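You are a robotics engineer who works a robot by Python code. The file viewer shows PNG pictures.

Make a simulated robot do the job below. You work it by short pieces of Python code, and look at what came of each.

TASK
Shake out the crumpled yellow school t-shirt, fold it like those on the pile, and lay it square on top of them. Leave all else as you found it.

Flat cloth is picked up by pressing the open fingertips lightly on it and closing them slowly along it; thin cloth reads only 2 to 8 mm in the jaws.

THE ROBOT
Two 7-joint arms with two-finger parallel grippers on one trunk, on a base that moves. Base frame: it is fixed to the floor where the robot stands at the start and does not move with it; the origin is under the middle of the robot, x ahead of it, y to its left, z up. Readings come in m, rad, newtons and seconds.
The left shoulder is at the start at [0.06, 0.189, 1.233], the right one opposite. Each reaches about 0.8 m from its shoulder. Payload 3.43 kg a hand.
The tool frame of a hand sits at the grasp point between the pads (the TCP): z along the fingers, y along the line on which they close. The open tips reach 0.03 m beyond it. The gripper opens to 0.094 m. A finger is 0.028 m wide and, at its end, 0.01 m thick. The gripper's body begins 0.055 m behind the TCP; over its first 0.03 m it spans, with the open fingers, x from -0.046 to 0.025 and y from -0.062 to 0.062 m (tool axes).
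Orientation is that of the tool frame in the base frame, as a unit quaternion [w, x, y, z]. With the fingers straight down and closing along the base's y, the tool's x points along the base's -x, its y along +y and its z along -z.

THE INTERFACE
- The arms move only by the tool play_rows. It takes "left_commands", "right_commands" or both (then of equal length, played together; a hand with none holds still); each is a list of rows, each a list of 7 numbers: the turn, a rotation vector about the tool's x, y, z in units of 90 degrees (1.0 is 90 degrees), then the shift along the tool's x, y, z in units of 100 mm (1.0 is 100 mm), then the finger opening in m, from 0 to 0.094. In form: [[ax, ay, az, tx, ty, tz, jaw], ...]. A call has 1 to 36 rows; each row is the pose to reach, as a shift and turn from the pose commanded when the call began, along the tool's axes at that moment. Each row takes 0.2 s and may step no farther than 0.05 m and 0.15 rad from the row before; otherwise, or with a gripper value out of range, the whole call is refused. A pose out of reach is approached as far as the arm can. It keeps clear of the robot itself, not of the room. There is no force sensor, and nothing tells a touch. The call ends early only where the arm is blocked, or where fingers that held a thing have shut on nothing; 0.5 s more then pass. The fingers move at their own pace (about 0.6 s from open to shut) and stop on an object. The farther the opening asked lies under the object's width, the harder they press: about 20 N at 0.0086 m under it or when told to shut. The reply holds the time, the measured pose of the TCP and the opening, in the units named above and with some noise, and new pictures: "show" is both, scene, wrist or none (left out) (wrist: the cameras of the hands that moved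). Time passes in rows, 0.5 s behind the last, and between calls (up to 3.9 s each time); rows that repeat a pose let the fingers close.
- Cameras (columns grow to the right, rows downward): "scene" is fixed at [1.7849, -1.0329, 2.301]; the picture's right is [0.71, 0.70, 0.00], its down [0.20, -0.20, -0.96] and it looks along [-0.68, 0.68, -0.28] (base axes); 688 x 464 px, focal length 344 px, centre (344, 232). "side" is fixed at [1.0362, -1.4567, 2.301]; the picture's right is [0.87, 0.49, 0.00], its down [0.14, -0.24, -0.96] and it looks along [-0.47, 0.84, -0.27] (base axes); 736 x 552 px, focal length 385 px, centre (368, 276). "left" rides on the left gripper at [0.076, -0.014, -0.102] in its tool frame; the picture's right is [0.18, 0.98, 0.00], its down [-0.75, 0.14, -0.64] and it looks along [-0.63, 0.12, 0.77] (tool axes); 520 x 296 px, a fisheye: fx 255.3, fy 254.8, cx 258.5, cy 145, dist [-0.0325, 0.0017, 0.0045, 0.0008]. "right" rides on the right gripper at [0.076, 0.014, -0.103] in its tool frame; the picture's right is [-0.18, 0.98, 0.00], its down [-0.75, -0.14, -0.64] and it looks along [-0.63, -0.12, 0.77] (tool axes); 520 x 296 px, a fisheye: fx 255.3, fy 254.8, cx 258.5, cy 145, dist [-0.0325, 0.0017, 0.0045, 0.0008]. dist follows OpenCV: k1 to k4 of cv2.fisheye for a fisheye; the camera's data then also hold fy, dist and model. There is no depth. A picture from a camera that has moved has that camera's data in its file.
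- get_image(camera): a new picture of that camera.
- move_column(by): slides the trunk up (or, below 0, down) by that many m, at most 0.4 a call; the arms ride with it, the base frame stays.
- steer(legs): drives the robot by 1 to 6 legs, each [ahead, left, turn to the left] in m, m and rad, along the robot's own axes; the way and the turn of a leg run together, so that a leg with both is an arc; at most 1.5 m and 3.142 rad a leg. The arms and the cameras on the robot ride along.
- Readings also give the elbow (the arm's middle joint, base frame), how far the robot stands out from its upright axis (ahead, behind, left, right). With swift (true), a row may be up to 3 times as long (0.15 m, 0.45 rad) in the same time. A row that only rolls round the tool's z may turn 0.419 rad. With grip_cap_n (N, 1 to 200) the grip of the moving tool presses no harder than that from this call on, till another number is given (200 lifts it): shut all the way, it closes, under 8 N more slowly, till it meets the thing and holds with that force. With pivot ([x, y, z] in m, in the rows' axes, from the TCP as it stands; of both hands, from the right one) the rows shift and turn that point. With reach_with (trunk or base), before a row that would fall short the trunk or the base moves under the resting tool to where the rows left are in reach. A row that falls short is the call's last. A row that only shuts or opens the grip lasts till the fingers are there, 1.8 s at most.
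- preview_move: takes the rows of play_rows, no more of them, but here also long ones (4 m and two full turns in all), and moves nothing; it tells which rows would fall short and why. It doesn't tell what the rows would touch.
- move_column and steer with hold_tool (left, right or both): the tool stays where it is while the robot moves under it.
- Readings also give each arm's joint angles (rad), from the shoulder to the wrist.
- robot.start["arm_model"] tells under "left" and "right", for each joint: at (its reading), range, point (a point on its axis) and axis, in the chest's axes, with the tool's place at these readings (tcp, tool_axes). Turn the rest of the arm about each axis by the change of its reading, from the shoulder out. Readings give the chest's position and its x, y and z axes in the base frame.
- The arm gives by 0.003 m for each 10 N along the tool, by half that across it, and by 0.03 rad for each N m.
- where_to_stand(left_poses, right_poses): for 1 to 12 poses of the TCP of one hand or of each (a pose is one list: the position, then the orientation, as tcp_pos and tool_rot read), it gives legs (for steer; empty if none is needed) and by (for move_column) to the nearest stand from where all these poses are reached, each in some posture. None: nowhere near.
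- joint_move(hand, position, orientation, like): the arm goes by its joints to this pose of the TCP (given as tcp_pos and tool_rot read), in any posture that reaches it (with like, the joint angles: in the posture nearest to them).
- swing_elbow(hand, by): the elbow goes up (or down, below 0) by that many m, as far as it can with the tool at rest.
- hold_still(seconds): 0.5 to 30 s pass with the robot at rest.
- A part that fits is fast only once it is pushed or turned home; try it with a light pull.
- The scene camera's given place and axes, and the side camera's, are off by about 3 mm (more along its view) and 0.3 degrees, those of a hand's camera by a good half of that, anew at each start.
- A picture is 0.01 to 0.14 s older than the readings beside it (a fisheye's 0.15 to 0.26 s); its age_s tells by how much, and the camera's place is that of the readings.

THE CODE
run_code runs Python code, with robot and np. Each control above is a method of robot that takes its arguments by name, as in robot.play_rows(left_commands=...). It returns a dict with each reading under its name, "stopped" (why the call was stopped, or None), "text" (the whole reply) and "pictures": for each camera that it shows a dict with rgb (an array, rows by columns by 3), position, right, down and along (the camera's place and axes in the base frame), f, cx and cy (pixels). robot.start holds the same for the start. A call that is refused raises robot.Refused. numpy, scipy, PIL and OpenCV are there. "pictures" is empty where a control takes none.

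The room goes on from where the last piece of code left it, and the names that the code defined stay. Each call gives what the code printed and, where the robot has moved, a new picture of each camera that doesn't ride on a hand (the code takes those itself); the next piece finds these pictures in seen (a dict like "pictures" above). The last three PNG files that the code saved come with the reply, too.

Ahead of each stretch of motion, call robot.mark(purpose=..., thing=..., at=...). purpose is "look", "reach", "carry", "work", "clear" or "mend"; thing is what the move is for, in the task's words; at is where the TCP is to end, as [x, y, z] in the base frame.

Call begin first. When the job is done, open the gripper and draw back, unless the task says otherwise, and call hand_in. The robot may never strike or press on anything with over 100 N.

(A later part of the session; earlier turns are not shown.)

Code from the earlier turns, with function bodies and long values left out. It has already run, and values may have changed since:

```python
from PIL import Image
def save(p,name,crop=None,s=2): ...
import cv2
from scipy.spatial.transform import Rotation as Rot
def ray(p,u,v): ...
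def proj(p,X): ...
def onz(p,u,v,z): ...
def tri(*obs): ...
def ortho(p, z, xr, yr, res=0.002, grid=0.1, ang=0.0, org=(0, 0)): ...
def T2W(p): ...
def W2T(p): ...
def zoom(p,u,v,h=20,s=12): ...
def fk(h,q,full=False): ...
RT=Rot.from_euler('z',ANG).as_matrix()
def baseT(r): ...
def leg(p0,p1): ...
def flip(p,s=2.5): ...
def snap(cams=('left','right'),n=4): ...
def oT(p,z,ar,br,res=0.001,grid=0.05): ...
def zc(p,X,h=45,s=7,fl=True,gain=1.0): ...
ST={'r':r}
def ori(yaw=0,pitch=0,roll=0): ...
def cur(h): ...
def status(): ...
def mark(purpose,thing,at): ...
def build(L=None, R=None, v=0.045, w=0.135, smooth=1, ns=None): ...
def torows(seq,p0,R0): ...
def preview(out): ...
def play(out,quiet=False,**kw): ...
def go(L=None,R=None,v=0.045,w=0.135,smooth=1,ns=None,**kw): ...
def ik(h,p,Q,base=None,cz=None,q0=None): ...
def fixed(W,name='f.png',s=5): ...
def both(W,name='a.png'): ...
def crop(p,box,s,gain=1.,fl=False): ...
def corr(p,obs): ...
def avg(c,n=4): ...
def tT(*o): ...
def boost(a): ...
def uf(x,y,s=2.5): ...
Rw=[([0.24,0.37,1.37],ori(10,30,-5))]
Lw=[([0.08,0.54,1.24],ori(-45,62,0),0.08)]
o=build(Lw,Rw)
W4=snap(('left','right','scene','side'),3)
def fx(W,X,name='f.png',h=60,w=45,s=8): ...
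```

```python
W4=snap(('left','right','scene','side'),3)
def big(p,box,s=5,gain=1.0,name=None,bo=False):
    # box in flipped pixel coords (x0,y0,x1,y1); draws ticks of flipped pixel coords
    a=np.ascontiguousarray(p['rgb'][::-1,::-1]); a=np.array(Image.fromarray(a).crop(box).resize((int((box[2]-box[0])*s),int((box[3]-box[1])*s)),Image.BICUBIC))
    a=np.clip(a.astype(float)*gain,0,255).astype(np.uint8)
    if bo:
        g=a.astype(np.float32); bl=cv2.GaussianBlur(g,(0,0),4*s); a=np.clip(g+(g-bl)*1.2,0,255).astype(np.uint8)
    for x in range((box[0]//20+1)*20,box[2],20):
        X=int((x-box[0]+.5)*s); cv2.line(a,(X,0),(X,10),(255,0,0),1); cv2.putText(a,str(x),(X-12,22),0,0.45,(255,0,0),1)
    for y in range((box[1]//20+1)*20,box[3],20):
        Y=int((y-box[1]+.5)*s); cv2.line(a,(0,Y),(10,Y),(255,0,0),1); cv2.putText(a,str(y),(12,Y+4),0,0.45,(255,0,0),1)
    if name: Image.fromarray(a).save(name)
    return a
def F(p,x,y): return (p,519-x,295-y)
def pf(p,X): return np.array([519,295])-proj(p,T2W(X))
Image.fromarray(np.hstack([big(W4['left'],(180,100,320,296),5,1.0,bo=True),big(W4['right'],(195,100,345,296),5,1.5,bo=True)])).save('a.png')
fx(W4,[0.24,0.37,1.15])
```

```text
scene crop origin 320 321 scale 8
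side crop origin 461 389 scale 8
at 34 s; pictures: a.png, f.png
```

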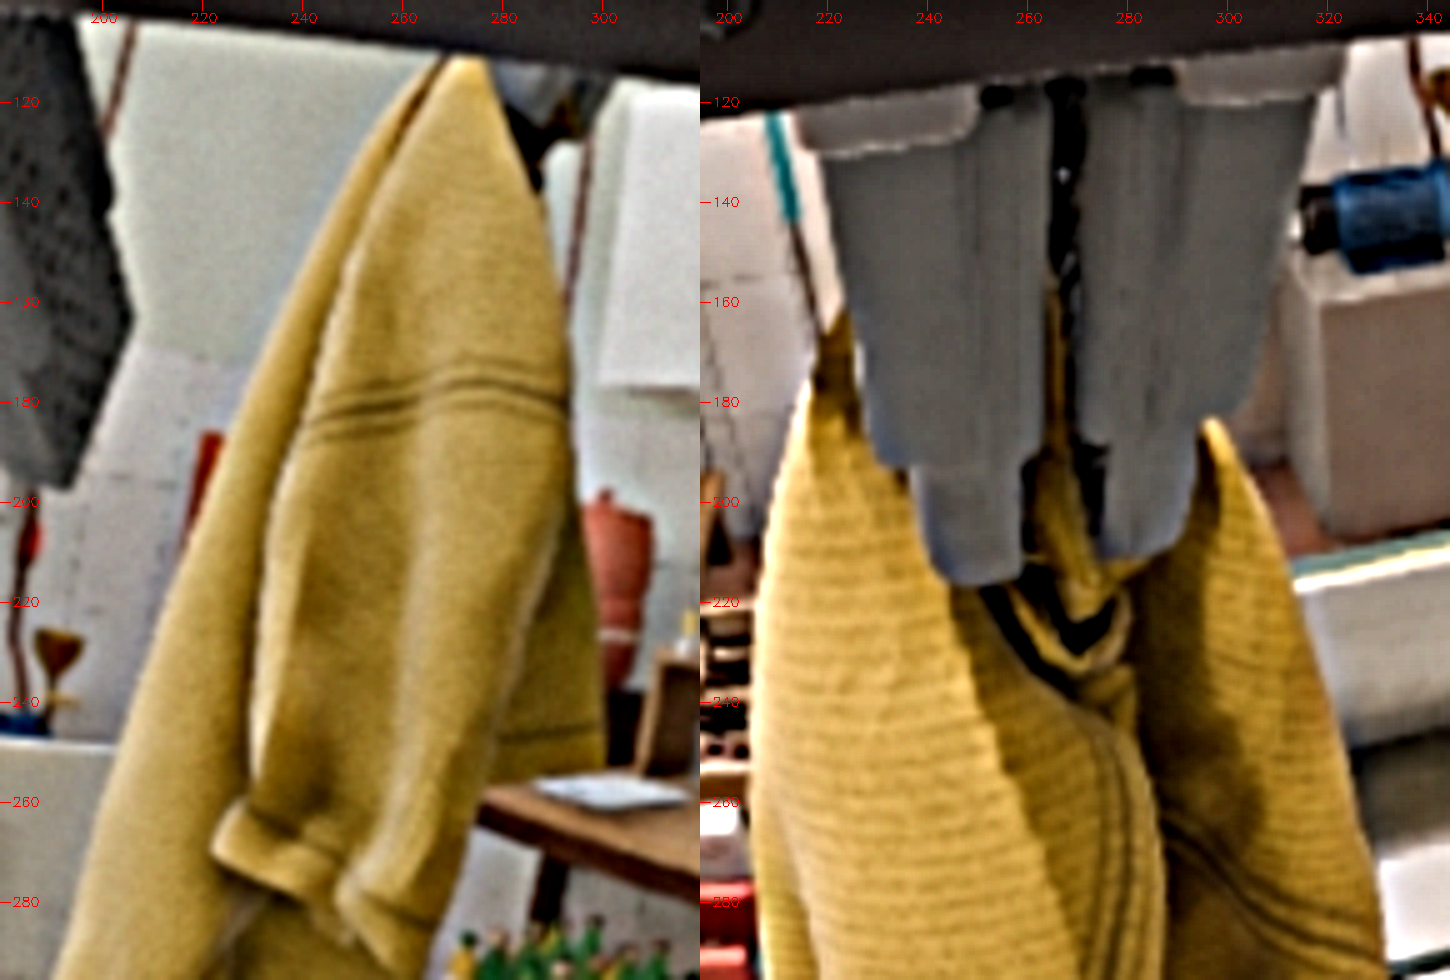

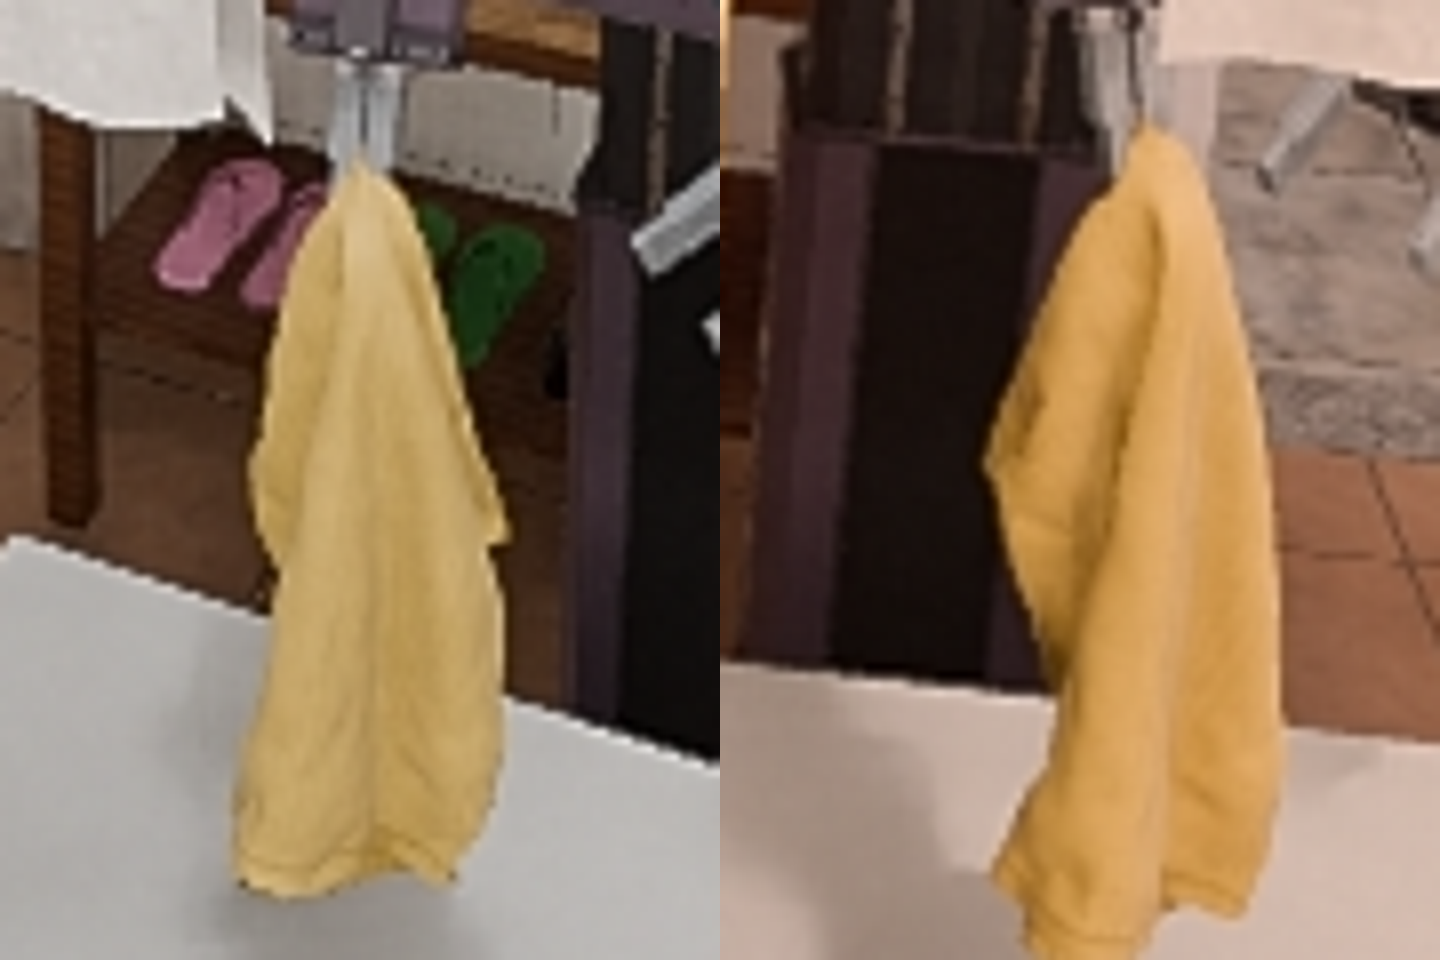

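```python
for pt in (10,15,20,25): print(pt,ik('right',[0.22,0.37,1.33],ori(10,pt,-80)))
qL,e=ik('left',[0.085,0.475,1.21],ori(-30,70,0),q0=[-0.2,0.5,0.5,2.0,-0.2,-1.2,0]); print(qL,e)
print(ik('left',[0.21,0.41,1.21],ori(-30,75,0),q0=qL))
q0=np.array(ST['r']['left_joint angles']); b=baseT(ST['r'])
for s in np.linspace(0,1,7):
    p,Rm=fk('left',q0+(qL-q0)*s); print(p+np.array([b[0],b[1],1.412]),Rm[:,2])
print(tT(F(W4['left'],292,182),F(W4['right'],276,296)))
print(tT(F(W4['left'],222,270),(W4['scene'],320+505/8,321+540/8)))
```

```text
10 (array([-0.2661,  0.7211, -0.0355,  1.3935, -0.0209,  0.8903,  1.5018]), 1.204292045523216e-07)
15 (array([-0.2696,  0.6041,  0.1059,  1.4174, -0.0367,  0.7553,  1.5169]), 1.2690537582323619e-07)
20 (array([-0.2733,  0.5114,  0.2104,  1.4529, -0.0592,  0.6217,  1.5393]), 1.499919549182573e-07)
25 (array([-0.2771,  0.4352,  0.293 ,  1.4946, -0.0944,  0.4879,  1.5747]), 2.0066521534881072e-07)
[-0.2052  0.6033  0.7194  2.1183 -0.3016 -1.5059 -0.0925] 3.2896031727752496e-08
(array([-0.3142,  0.7736,  0.5728,  1.6828, -0.2199, -1.1981,  0.0262]), 4.747871289015548e-08)
[0.0757 0.5389 1.2425] [ 0.6244 -0.6242 -0.4696]
[0.0005 0.5525 1.157 ] [ 0.2593 -0.4724 -0.8424]
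[-0.0401  0.6095  1.117 ] [ 0.0727 -0.1096 -0.9913]
[-0.0196  0.6578  1.1139] [ 0.1941  0.208  -0.9587]
[0.0396 0.6497 1.132 ] [ 0.5144  0.2465 -0.8214]
[0.0861 0.5764 1.1632] [ 0.7841 -0.0382 -0.6195]
[0.0811 0.474  1.2101] [ 0.8127 -0.4717 -0.342 ]
(array([0.2314, 0.3661, 1.2587]), [0.0081, 0.0081])
(array([0.2269, 0.4553, 1.1299]), [0.0028, 0.0028])
at 34 s; pictures: none, as the robot has not moved
```

```python
def quat(Q): x,y,z,w=(Rot.from_matrix(RT)*Q).as_quat(); return [float(w),float(x),float(y),float(z)]
def jmove(h,p,Q,like):
    r=robot.joint_move(hand=h,position=[float(x) for x in T2W(p)],orientation=quat(Q),like=[float(x) for x in like]); ST['r']=r; status(); return r
mark('reach','shoulder of the t-shirt',[0.21,0.40,1.22])
jmove('left',[0.085,0.475,1.21],ori(-30,70,0),qL)
go(R=[([0.23,0.37,1.34],ori(10,22,-80))],w=0.11)
```

```text
t 37.8 stopped None base [-0.3454  0.4242  0.0023] chest z 1.4151
  left [0.085  0.475  1.2104] z [ 0.82 -0.46 -0.34] y [0.5  0.87 0.  ] w 0.0792 q [-0.21  0.58  0.76  2.09 -0.29 -1.5  -0.09]
  right [0.2397 0.3689 1.3701] z [ 0.49  0.09 -0.86] y [-0.1   0.99  0.05] w 0.0072 q [-0.27  0.29  0.51  1.29 -0.09  0.52  0.24]
t 40.5 stopped None base [-0.3454  0.4242  0.0023] chest z 1.4151
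  left [0.0849 0.4751 1.2105] z [ 0.82 -0.46 -0.34] y [0.5  0.87 0.  ] w 0.0792 q [-0.21  0.58  0.77  2.09 -0.29 -1.5  -0.09]
  right [0.23   0.3699 1.3404] z [ 0.37  0.06 -0.93] y [0.87 0.33 0.37] w 0.0072 q [-0.27  0.38  0.51  1.21 -0.06  0.66  1.54]
at 41 s; pictures: scene, side
```

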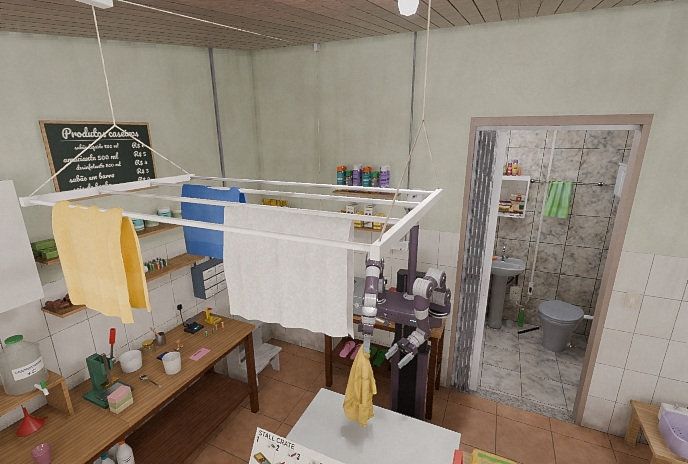

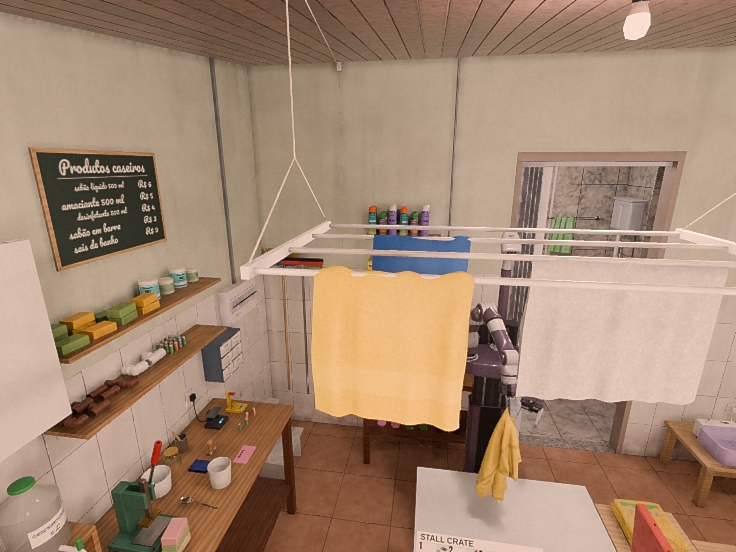

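```python
W5=snap(('left','right','scene','side'),3); both(W5); fx(W5,[0.24,0.37,1.15])
```

```text
scene crop origin 320 321 scale 8
side crop origin 461 389 scale 8
at 45 s; pictures: a.png, f.png
```

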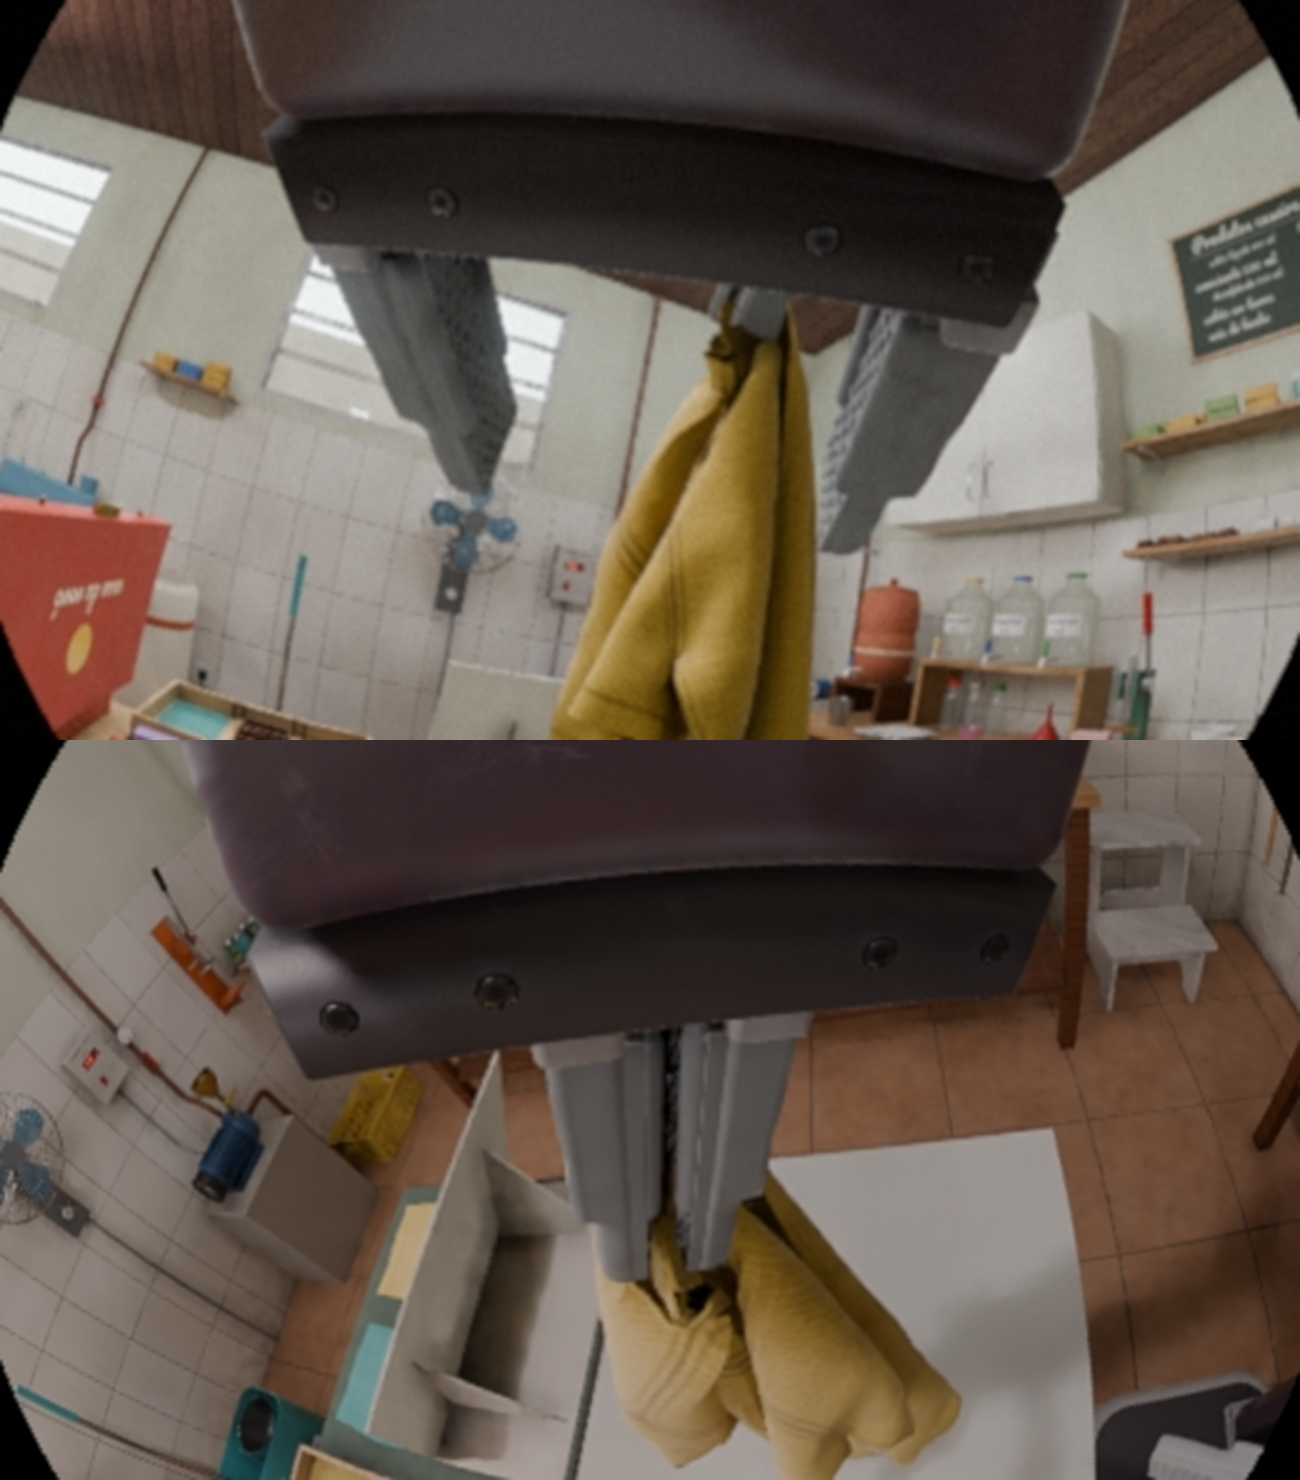

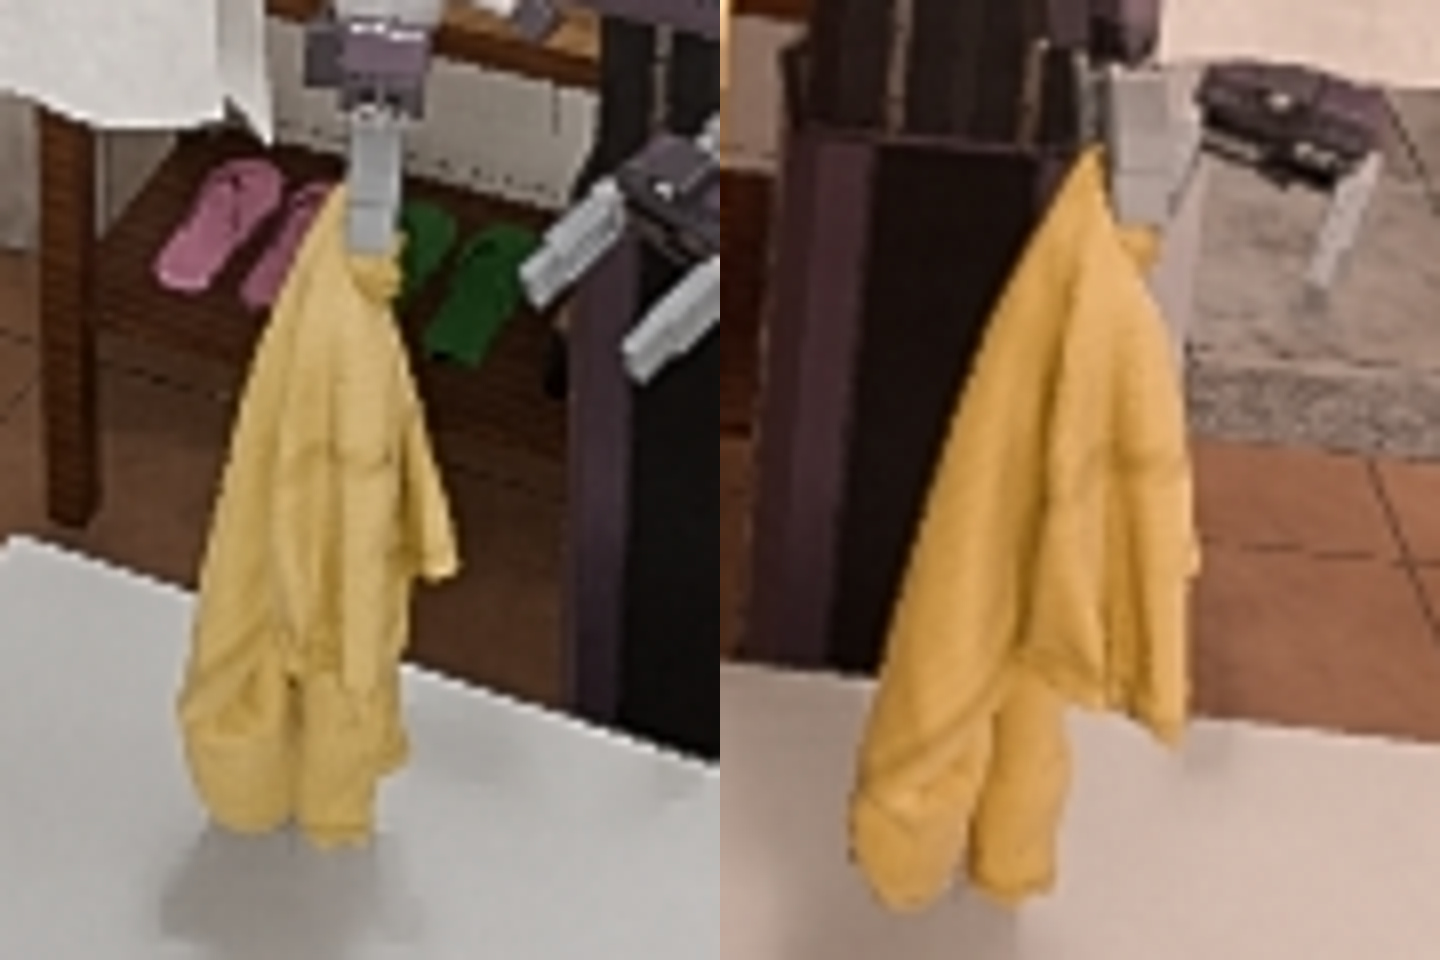

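```python
W5=snap(('left','right','scene','side'),3)
Image.fromarray(np.hstack([big(W5['left'],(210,110,335,296),5,1.2,bo=True),big(W5['right'],(225,150,390,296),5*186/146,1.2,bo=True)[:930]])).save('a.png')
fx(W5,[0.24,0.39,1.22],h=36,w=27,s=13)
```

```text
scene crop origin 342 334 scale 13
side crop origin 486 400 scale 13
at 45 s; pictures: a.png, f.png
```

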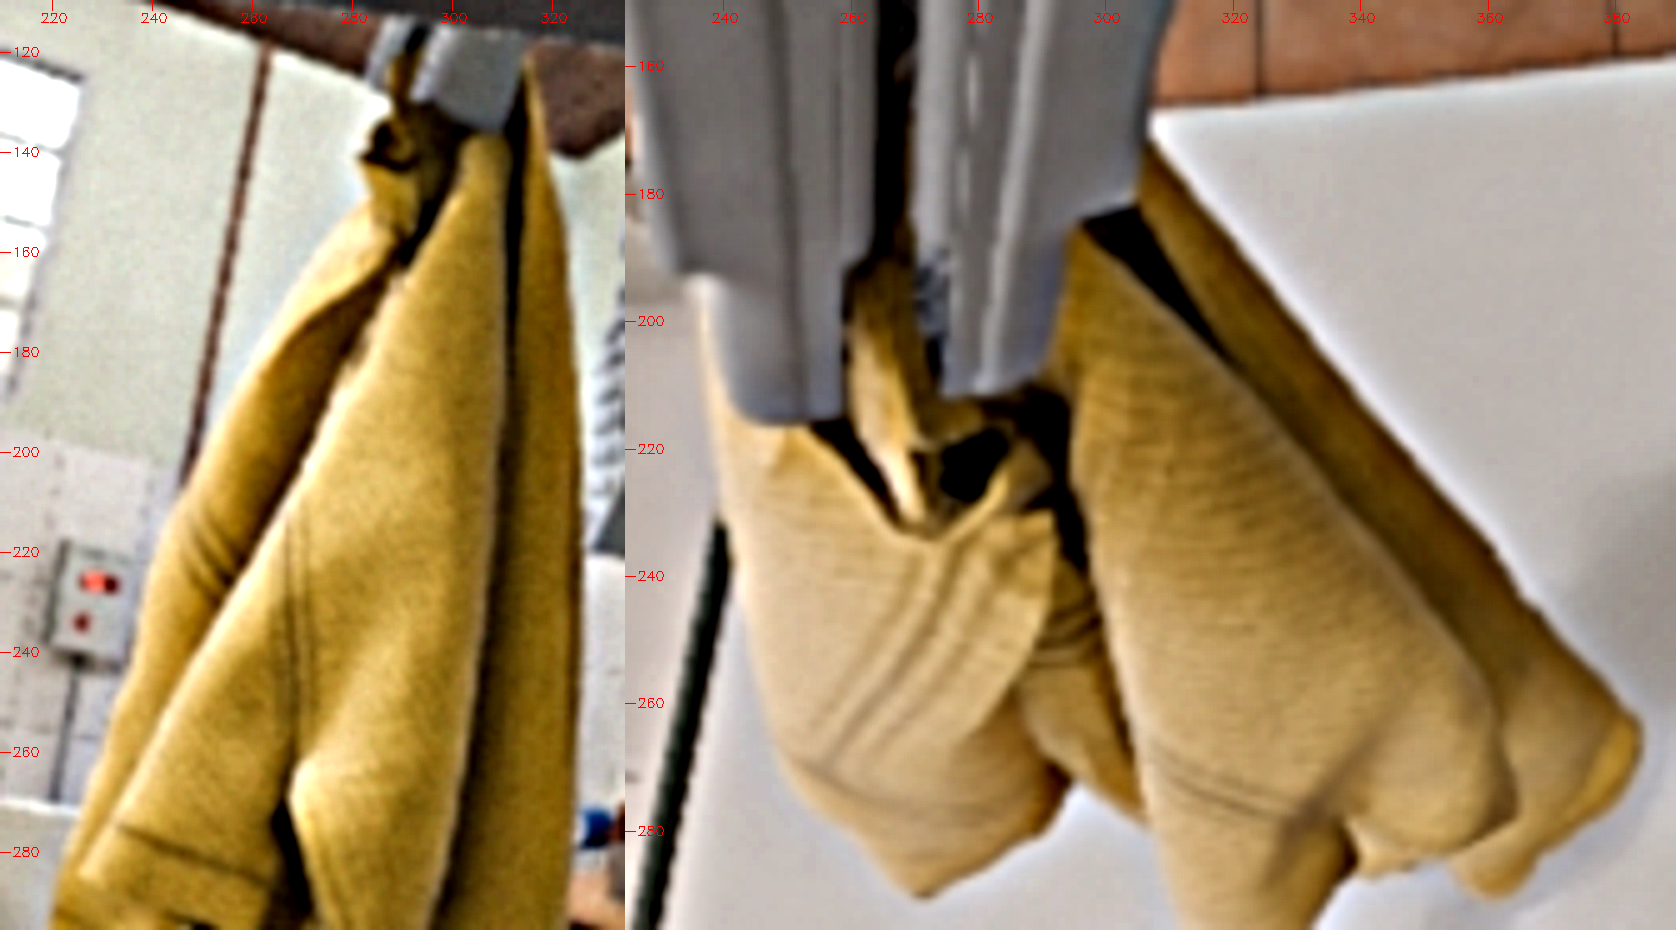

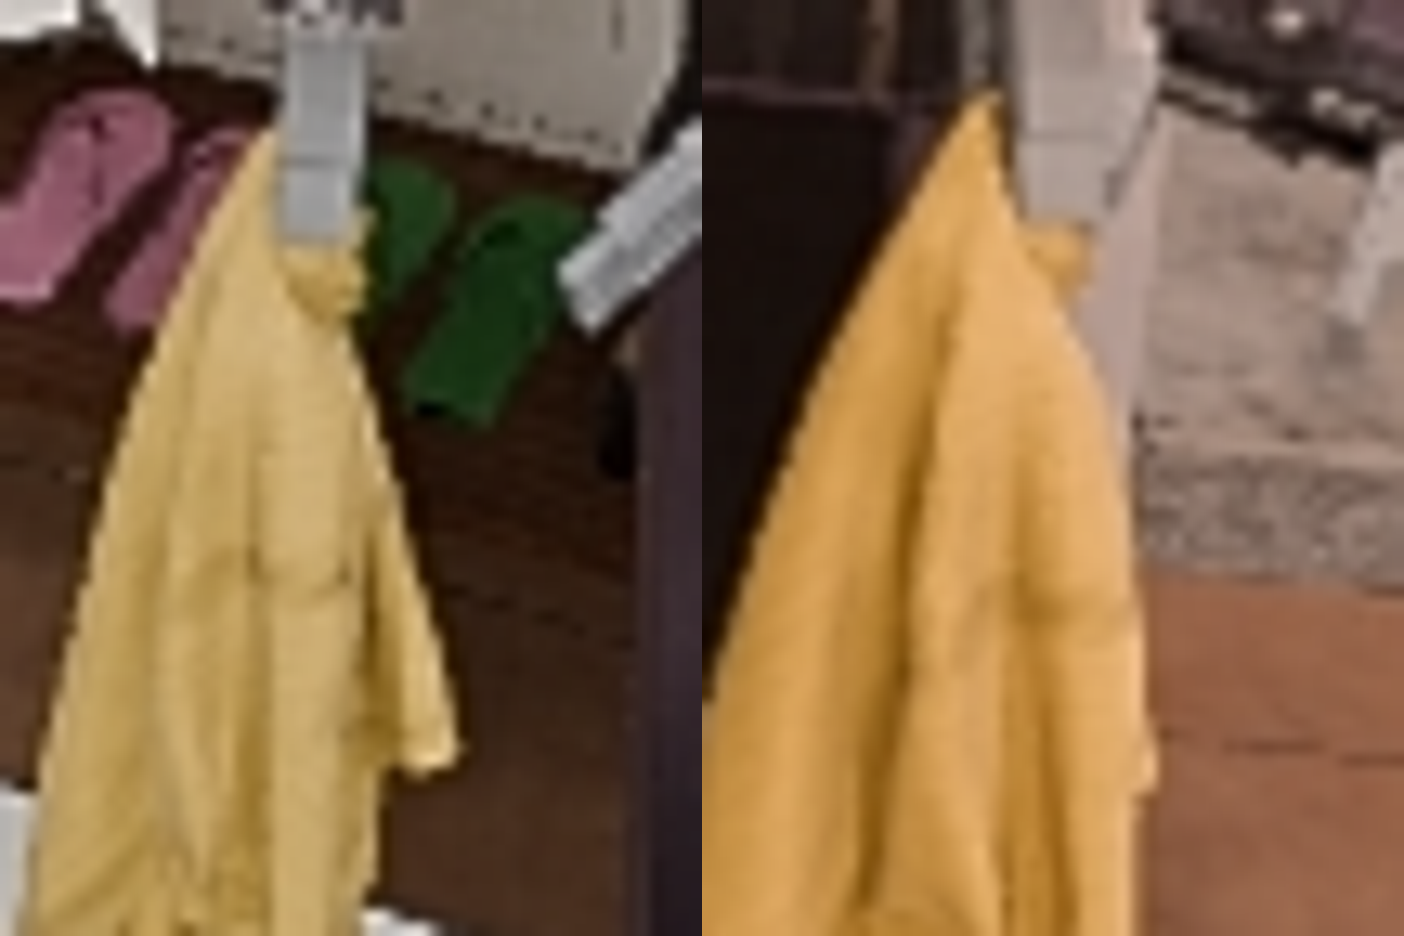

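```python
l_,r_,s_,d_=[W5[c] for c in ('left','right','scene','side')]
print('L',tT(F(l_,244,211),F(r_,255,270)),tT(F(r_,255,270),(s_,342+358/13-.5,334+578/13-.5),(d_,486+436/13-.5,400+608/13-.5),F(l_,244,211)))
print('L neck',tT(F(l_,282,152),F(r_,277,237)))
print('R',tT(F(l_,268,211),F(r_,306,269)))
print('R armpit',tT(F(l_,268,266),F(r_,335,277)))
print('R cuff',tT(F(l_,225,285),(s_,342+458/13-.5,334+752/13-.5)))
print('L cuff',tT((s_,320+368/8-.5,321+712/8-.5),(d_,461+458/8-.5,389+750/8-.5)))
for yaw in (-60,-75,-90,-100):
    Q=ori(yaw,75,0); z=Q.as_matrix()[:,2]
    print(yaw,ik('left',np.array([0.27,0.41,1.215])-0.1*z,Q),ik('left',[0.27,0.41,1.215],Q))
```

```text
L (array([0.2864, 0.4   , 1.204 ]), [0.0006, 0.0006]) (array([0.2825, 0.4032, 1.2069]), [0.0037, 0.0037, 0.0028, 0.0035])
L neck (array([0.2379, 0.3866, 1.2806]), [0.0019, 0.0019])
R (array([0.2342, 0.3941, 1.2047]), [0.0019, 0.0019])
R armpit (array([0.2144, 0.3924, 1.1433]), [0.0017, 0.0017])
R cuff (array([0.2374, 0.4277, 1.111 ]), [0.0021, 0.0021])
L cuff (array([0.325 , 0.4062, 1.0693]), [0.0013, 0.0013])
-60 (array([ 0.1259,  0.8469,  0.4285,  1.5028, -1.2919, -1.187 ,  0.363 ]), 1.542748683032212e-07) (array([-0.0711,  1.0296,  0.3695,  1.2563, -1.1534, -1.069 ,  0.4594]), 1.9307439867770234e-07)
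-75 (array([ 0.1674,  1.0811,  0.236 ,  1.223 , -1.6472, -1.3042,  0.6253]), 2.151181509396976e-07) (array([-0.0252,  1.2157,  0.1957,  1.0809, -1.507 , -1.1918,  0.6762]), 2.67274643261073e-07)
-90 (array([ 0.1621,  1.4476,  0.0052,  0.7269, -1.8784, -1.5529,  0.9443]), 4.910359451789785e-07) (array([-0.0109,  1.4724,  0.0409,  0.7175, -1.7743, -1.4053,  0.9301]), 5.09965131232867e-07)
-100 (array([ 0.1461,  1.7671, -0.2148,  0.3424, -1.9196, -1.7088,  1.1687]), 0.020550109642843224) (array([-0.0148,  1.8178, -0.2148,  0.3424, -1.8696, -1.5911,  1.1685]), 0.008612240254012552)
at 45 s; pictures: none, as the robot has not moved
```

```python
pR,QR=cur('right'); Rz=lambda d: Rot.from_euler('z',d,degrees=True)
pR2=np.array([0.20,0.36,1.335]); Lsh=pR2+Rz(62).apply(np.array([0.283,0.401,1.207])-pR); print(Lsh)
QL=ori(-56,72,0); zL=QL.as_matrix()[:,2]
print(ik('right',pR2,Rz(62)*QR),ik('left',Lsh-0.085*zL,QL))
o=build([(Lsh-0.09*zL,QL,0.055)],[(pR2,Rz(62)*QR)],w=0.09); t=preview(o)
if 'every row is in reach' in t:
    mark('reach','shoulder of the t-shirt',Lsh); play(o)
```

```text
[0.1975 0.4214 1.2016]
(array([-0.1115,  0.5986,  0.0968,  1.4661,  0.4591,  0.8682, -0.0234]), 1.793646805992834e-07) (array([ 0.1113,  0.6864,  0.5661,  1.7701, -1.1293, -1.2031,  0.1145]), 1.1219410971561444e-07)
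13 rows; every row is in reach
t 48.8 stopped None base [-0.3454  0.4242  0.0023] chest z 1.4151
  left [0.1506 0.4916 1.2284] z [ 0.53 -0.79 -0.31] y [ 0.83  0.56 -0.01] w 0.054 q [ 0.12  0.7   0.52  1.81 -1.14 -1.21  0.11]
  right [0.2003 0.3607 1.3349] z [ 0.12  0.36 -0.93] y [0.12 0.92 0.37] w 0.0072 q [-0.11  0.39  0.53  1.16  0.44  0.93  0.01]
at 49 s; pictures: scene, side
```

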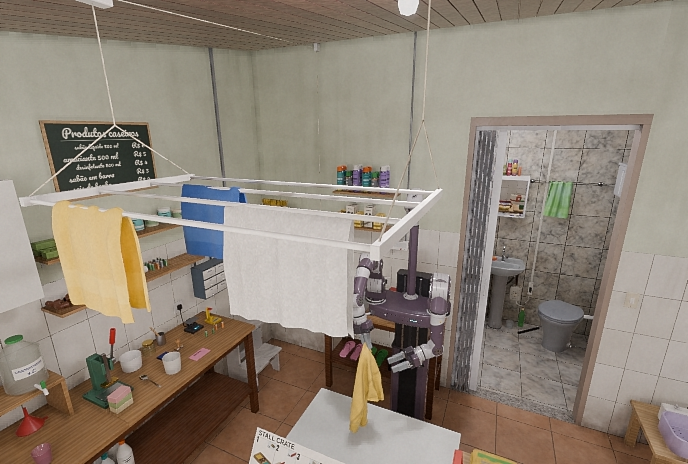

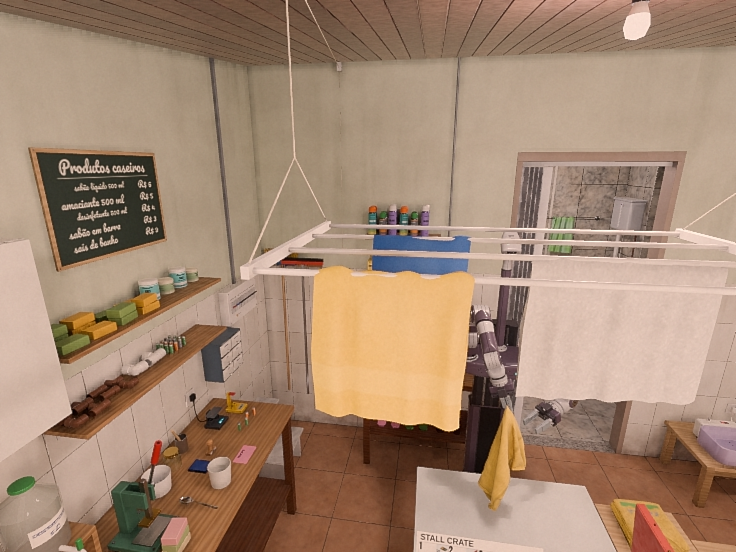

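```python
W6=snap(('left','right','scene','side'),3)
Image.fromarray(np.hstack([big(W6['left'],(190,100,350,296),5,1.2,bo=True),big(W6['right'],(225,150,390,296),5,1.2,bo=True)[np.minimum(np.arange(980),729)]])).save('a.png')
print(pf(W6['left'],Lsh),pf(W6['right'],Lsh)); fx(W6,Lsh,h=36,w=27,s=13)
```

```text
[260.7778 228.9359] [256.4553 270.3885]
scene crop origin 351 333 scale 13
side crop origin 491 398 scale 13
at 50 s; pictures: a.png, f.png
```

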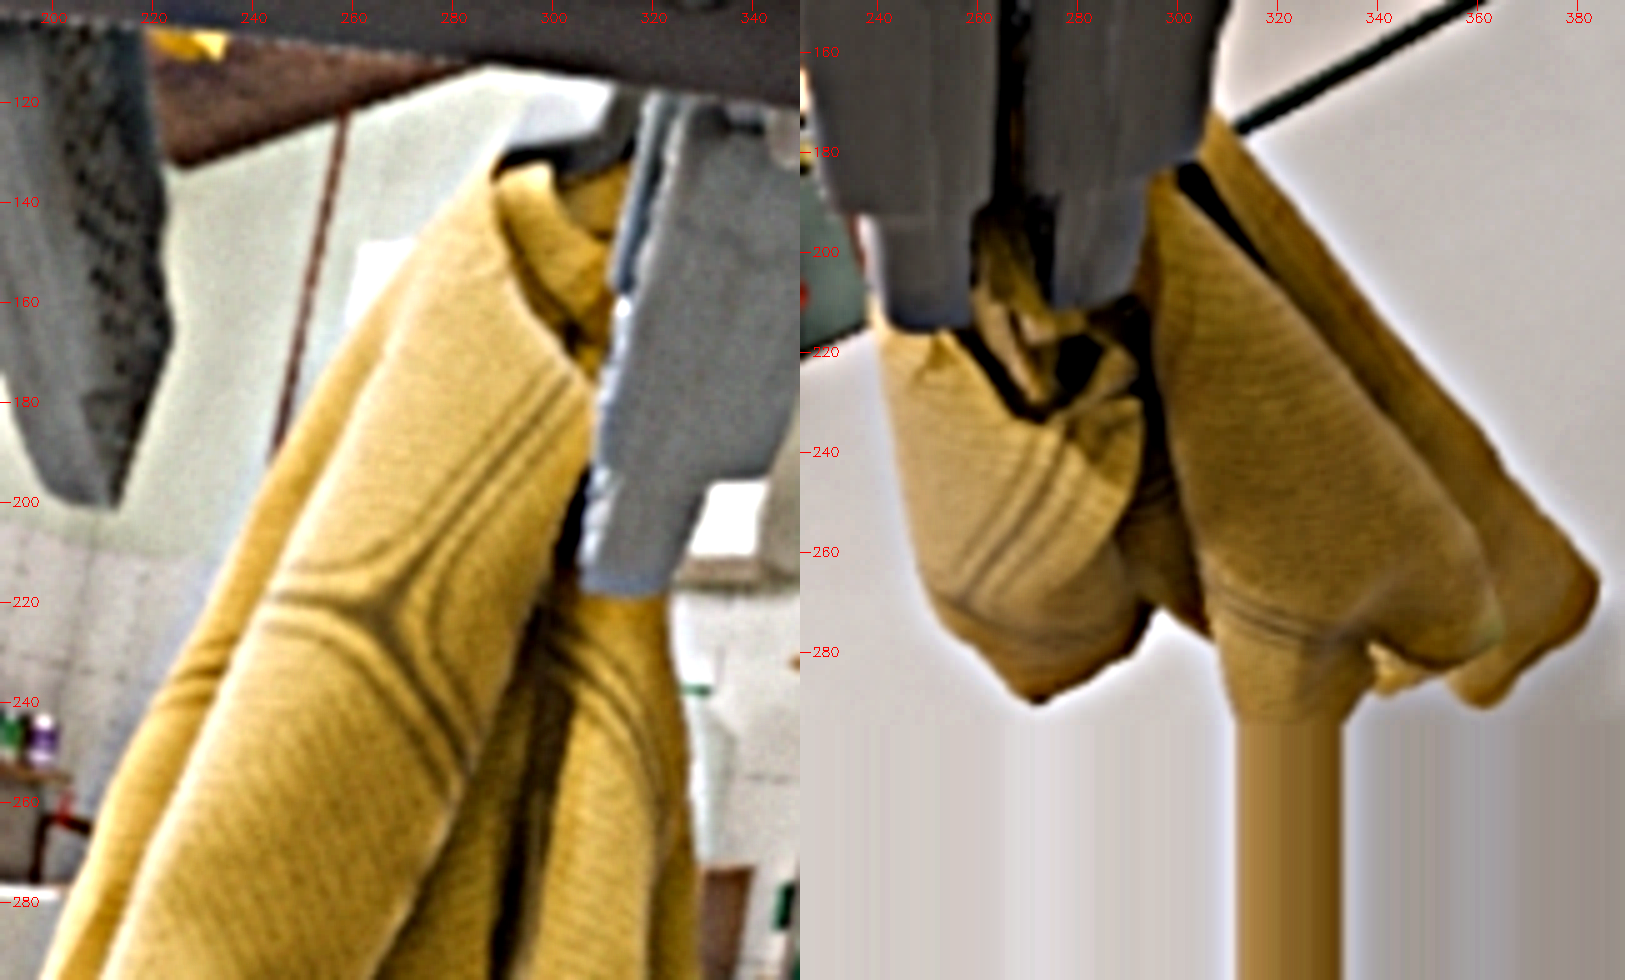

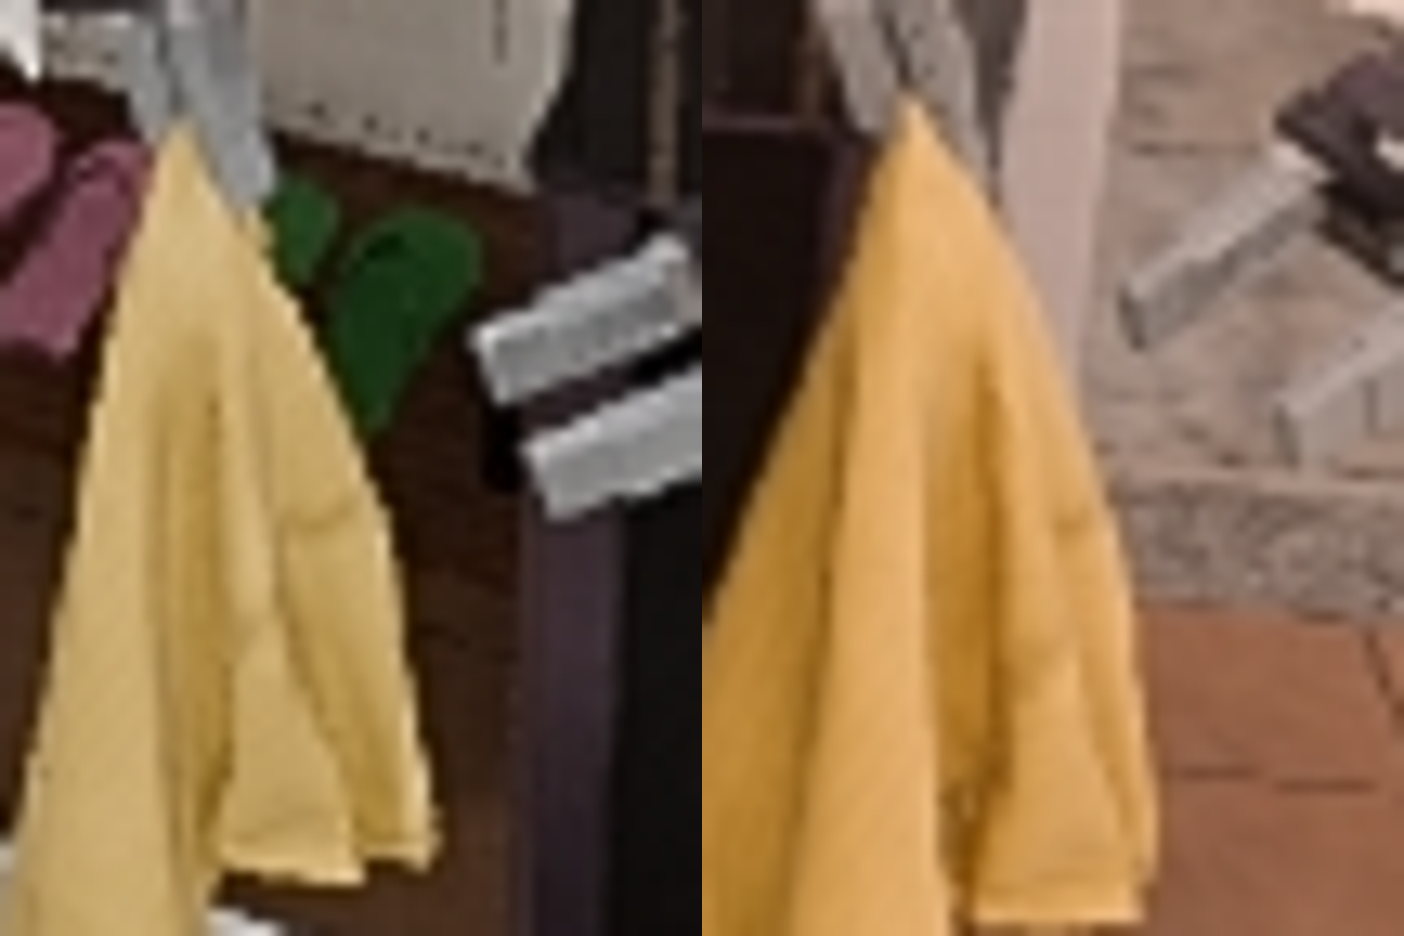

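```python
l_,r_=W6['left'],W6['right']
J,e=tT(F(l_,267,222),F(r_,257,271)); N,e2=tT(F(l_,303,174),F(r_,276,237)); print(J,e,N,e2,np.linalg.norm(J-N))
sd=(J-N)/np.linalg.norm(J-N); pL,QL=cur('left'); print('seam in tool',QL.inv().apply(sd),'J in tool',QL.inv().apply(J-pL))
z=QL.as_matrix()[:,2]; x=sd-z*(sd@z); x/=np.linalg.norm(x); QG=Rot.from_matrix(np.c_[x,np.cross(z,x),z]); print(np.degrees((QL.inv()*QG).as_rotvec()))
G=J-0.015*sd; print(G, ik('left',G,QG))
print('R shoulder in tool',QG.inv().apply(tT(F(l_,300,229),F(r_,306,269))[0]-G))
```

```text
[0.1943 0.419  1.2081] [0.0001, 0.0001] [0.1921 0.379  1.2634] [0.0007, 0.0007] 0.06837545150984232
seam in tool [ 0.913   0.3575 -0.1964] J in tool [-0.0068 -0.0037  0.0868]
[ 0.      0.     21.3813]
[0.1939 0.4103 1.2202] (array([-0.1106,  0.8002,  0.4799,  1.6308, -0.9508, -1.1144, -0.1682]), 3.4383617571301156e-08)
R shoulder in tool [-0.0045 -0.0288  0.0222]
at 50 s; pictures: none, as the robot has not moved
```

```python
zg=QG.as_matrix()[:,2]; G2=G-0.002*zg+0.001*QG.as_matrix()[:,1]
mark('reach','shoulder of the t-shirt',G2)
go(L=[(G2-0.045*zg,QG,0.044),(G2,),(None,None,0.0),(None,None,0.0)],v=[0.02,0.015,.04,.04],ns=[0,0,3,1])
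W7=snap(('left','right'),2)
Image.fromarray(np.hstack([big(W7['left'],(190,100,350,296),5,1.2,bo=True),big(W7['right'],(215,100,390,296),5,1.2,bo=True)])).save('a.png')
```

```text
t 53.5 stopped None base [-0.3454  0.4242  0.0023] chest z 1.4152
  left [0.1923 0.4128 1.2219] z [ 0.53 -0.79 -0.31] y [0.84 0.42 0.34] w 0.0028 q [-0.1   0.77  0.51  1.63 -0.96 -1.11 -0.17]
  right [0.1997 0.3599 1.3348] z [ 0.12  0.36 -0.93] y [0.12 0.92 0.37] w 0.0072 q [-0.11  0.39  0.53  1.16  0.44  0.93  0.01]
at 54 s; pictures: scene, side, a.png
```

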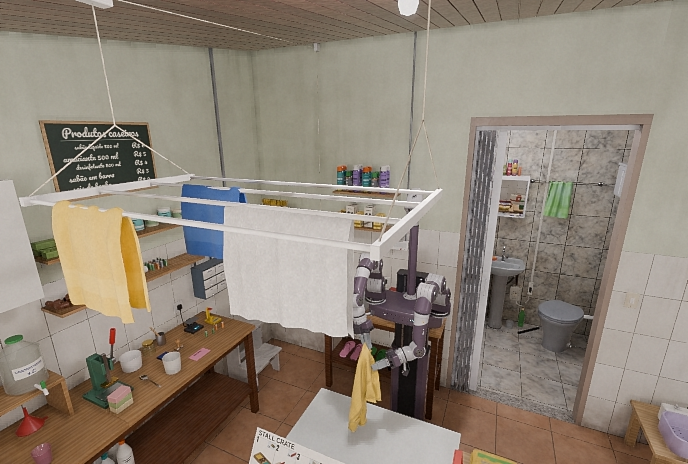

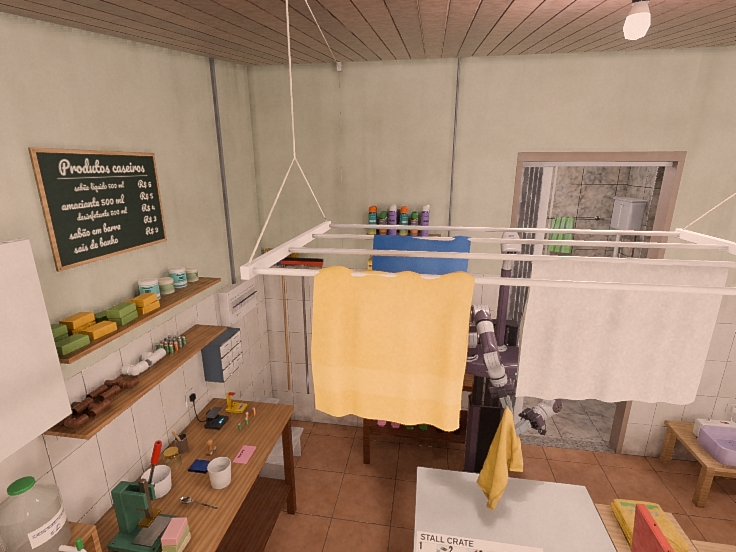

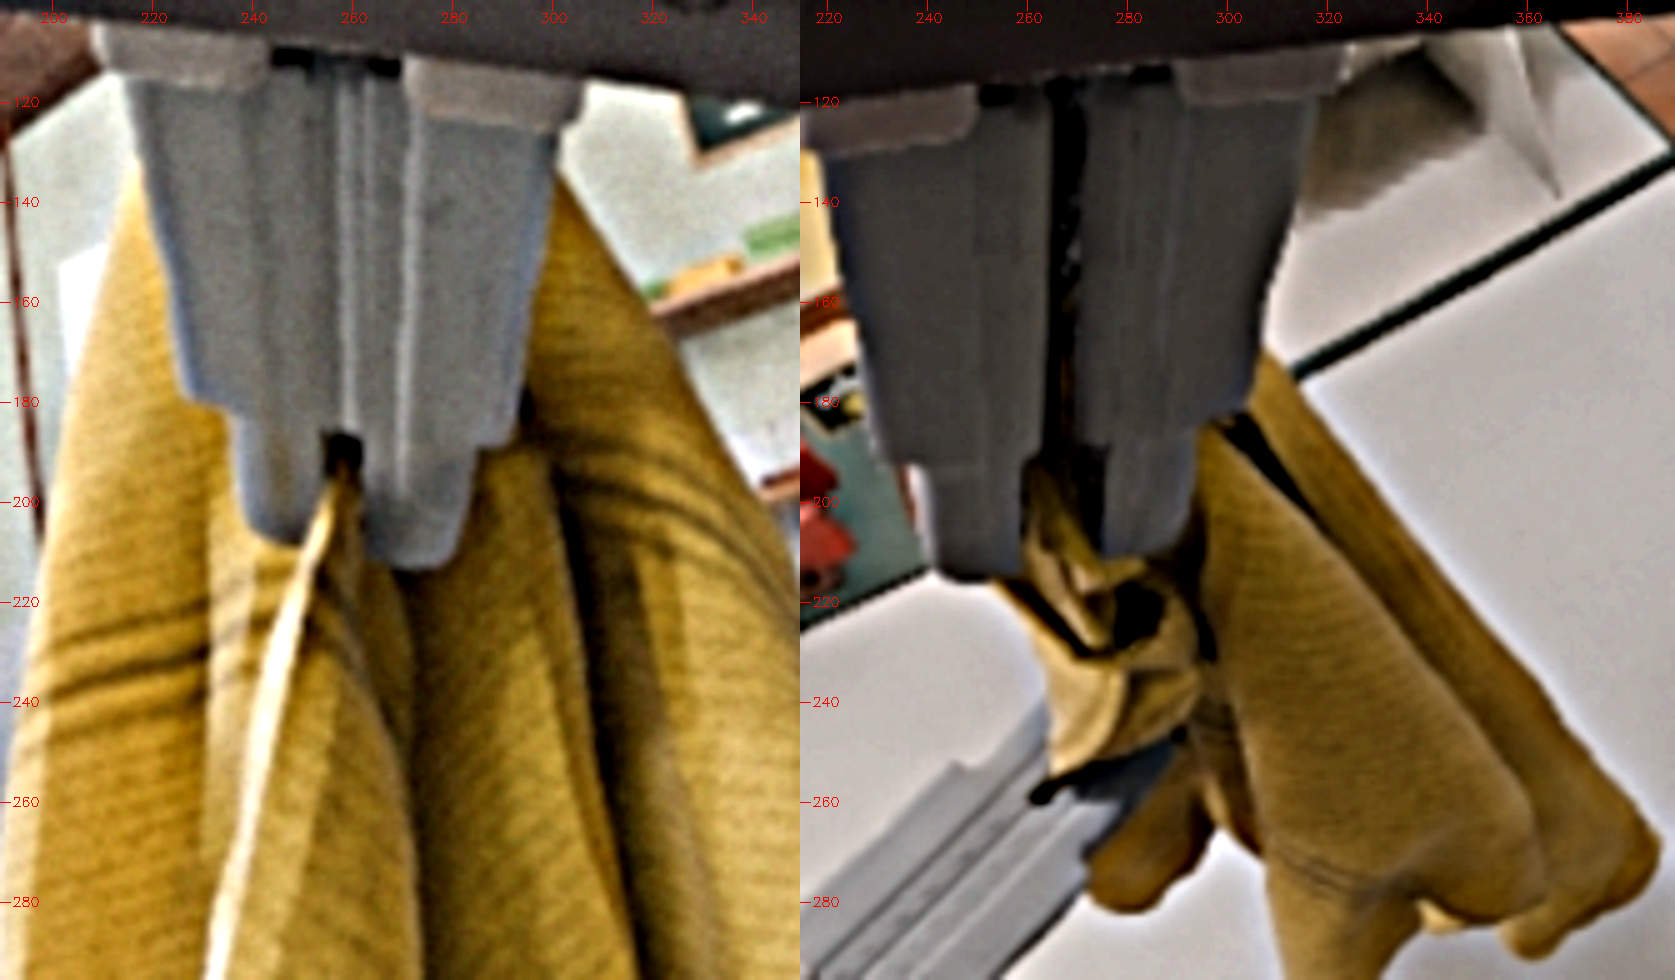

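```python
def simq(out):
    for h,s in out.items():
        q=None; rows=[]
        for i,(p,Q,j) in enumerate(s):
            q,e=ik(h,p,Q,q0=q); rows.append(np.r_[i,q,e])
        rows=np.array(rows); print(h); print(rows[np.unique(np.linspace(0,len(rows)-1,7).astype(int))].round(2),'max err',rows[:,-1].max().round(4))
pR,QR=cur('right')
Rw=[(None,None,0.04),([0.185,0.315,1.34],ori(45,24,-55),0.06),([0.15,0.27,1.31],ori(5,30,-15)),([0.08,0.26,1.20],ori(4,62,0)),([0.06,0.29,1.17],ori(42,66,0))]
Lw=[(None,),(None,),([0.195,0.44,1.26],ori(-22,62,-35)),([0.20,0.46,1.33],ori(-18,38,-65)),([0.20,0.46,1.37],ori(-18,25,-100))]
o=build(Lw,Rw,ns=[2,0,0,0,0]); t=preview(o); simq(o)
```

```text
19 rows; every row is in reach
left
[[ 0.   -0.1   0.77  0.51  1.62 -0.96 -1.11 -0.17  0.  ]
 [ 3.   -0.1   0.77  0.51  1.62 -0.96 -1.11 -0.16  0.  ]
 [ 6.   -0.22  0.61  0.47  1.86 -0.46 -0.95 -0.4   0.  ]
 [ 9.   -0.31  0.49  0.39  1.94 -0.11 -0.68 -0.66  0.  ]
 [12.   -0.3   0.39  0.27  1.87 -0.31 -0.13 -0.75  0.  ]
 [15.   -0.3   0.39  0.18  1.75  0.11  0.25 -1.5   0.  ]
 [18.   -0.31  0.42  0.12  1.62  0.01  0.54 -1.76  0.  ]] max err 0.0
right
[[ 0.   -0.11  0.4   0.54  1.16  0.44  0.93  0.01  0.  ]
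 [ 3.   -0.06  0.22  0.57  1.42  0.45  0.66 -0.09  0.  ]
 [ 6.   -0.06  0.07  0.67  1.6   0.31  0.38 -0.02  0.  ]
 [ 9.   -0.08 -0.03  0.78  1.84  0.14 -0.09  0.07  0.  ]
 [12.   -0.08  0.11  1.03  2.01  0.02 -0.98  0.04  0.  ]
 [15.    0.13  0.33  1.13  1.92 -0.43 -1.32 -0.1   0.  ]
 [18.    0.34  0.48  1.08  1.78 -1.   -1.25 -0.17  0.  ]] max err 0.0
at 54 s; pictures: scene, side
```

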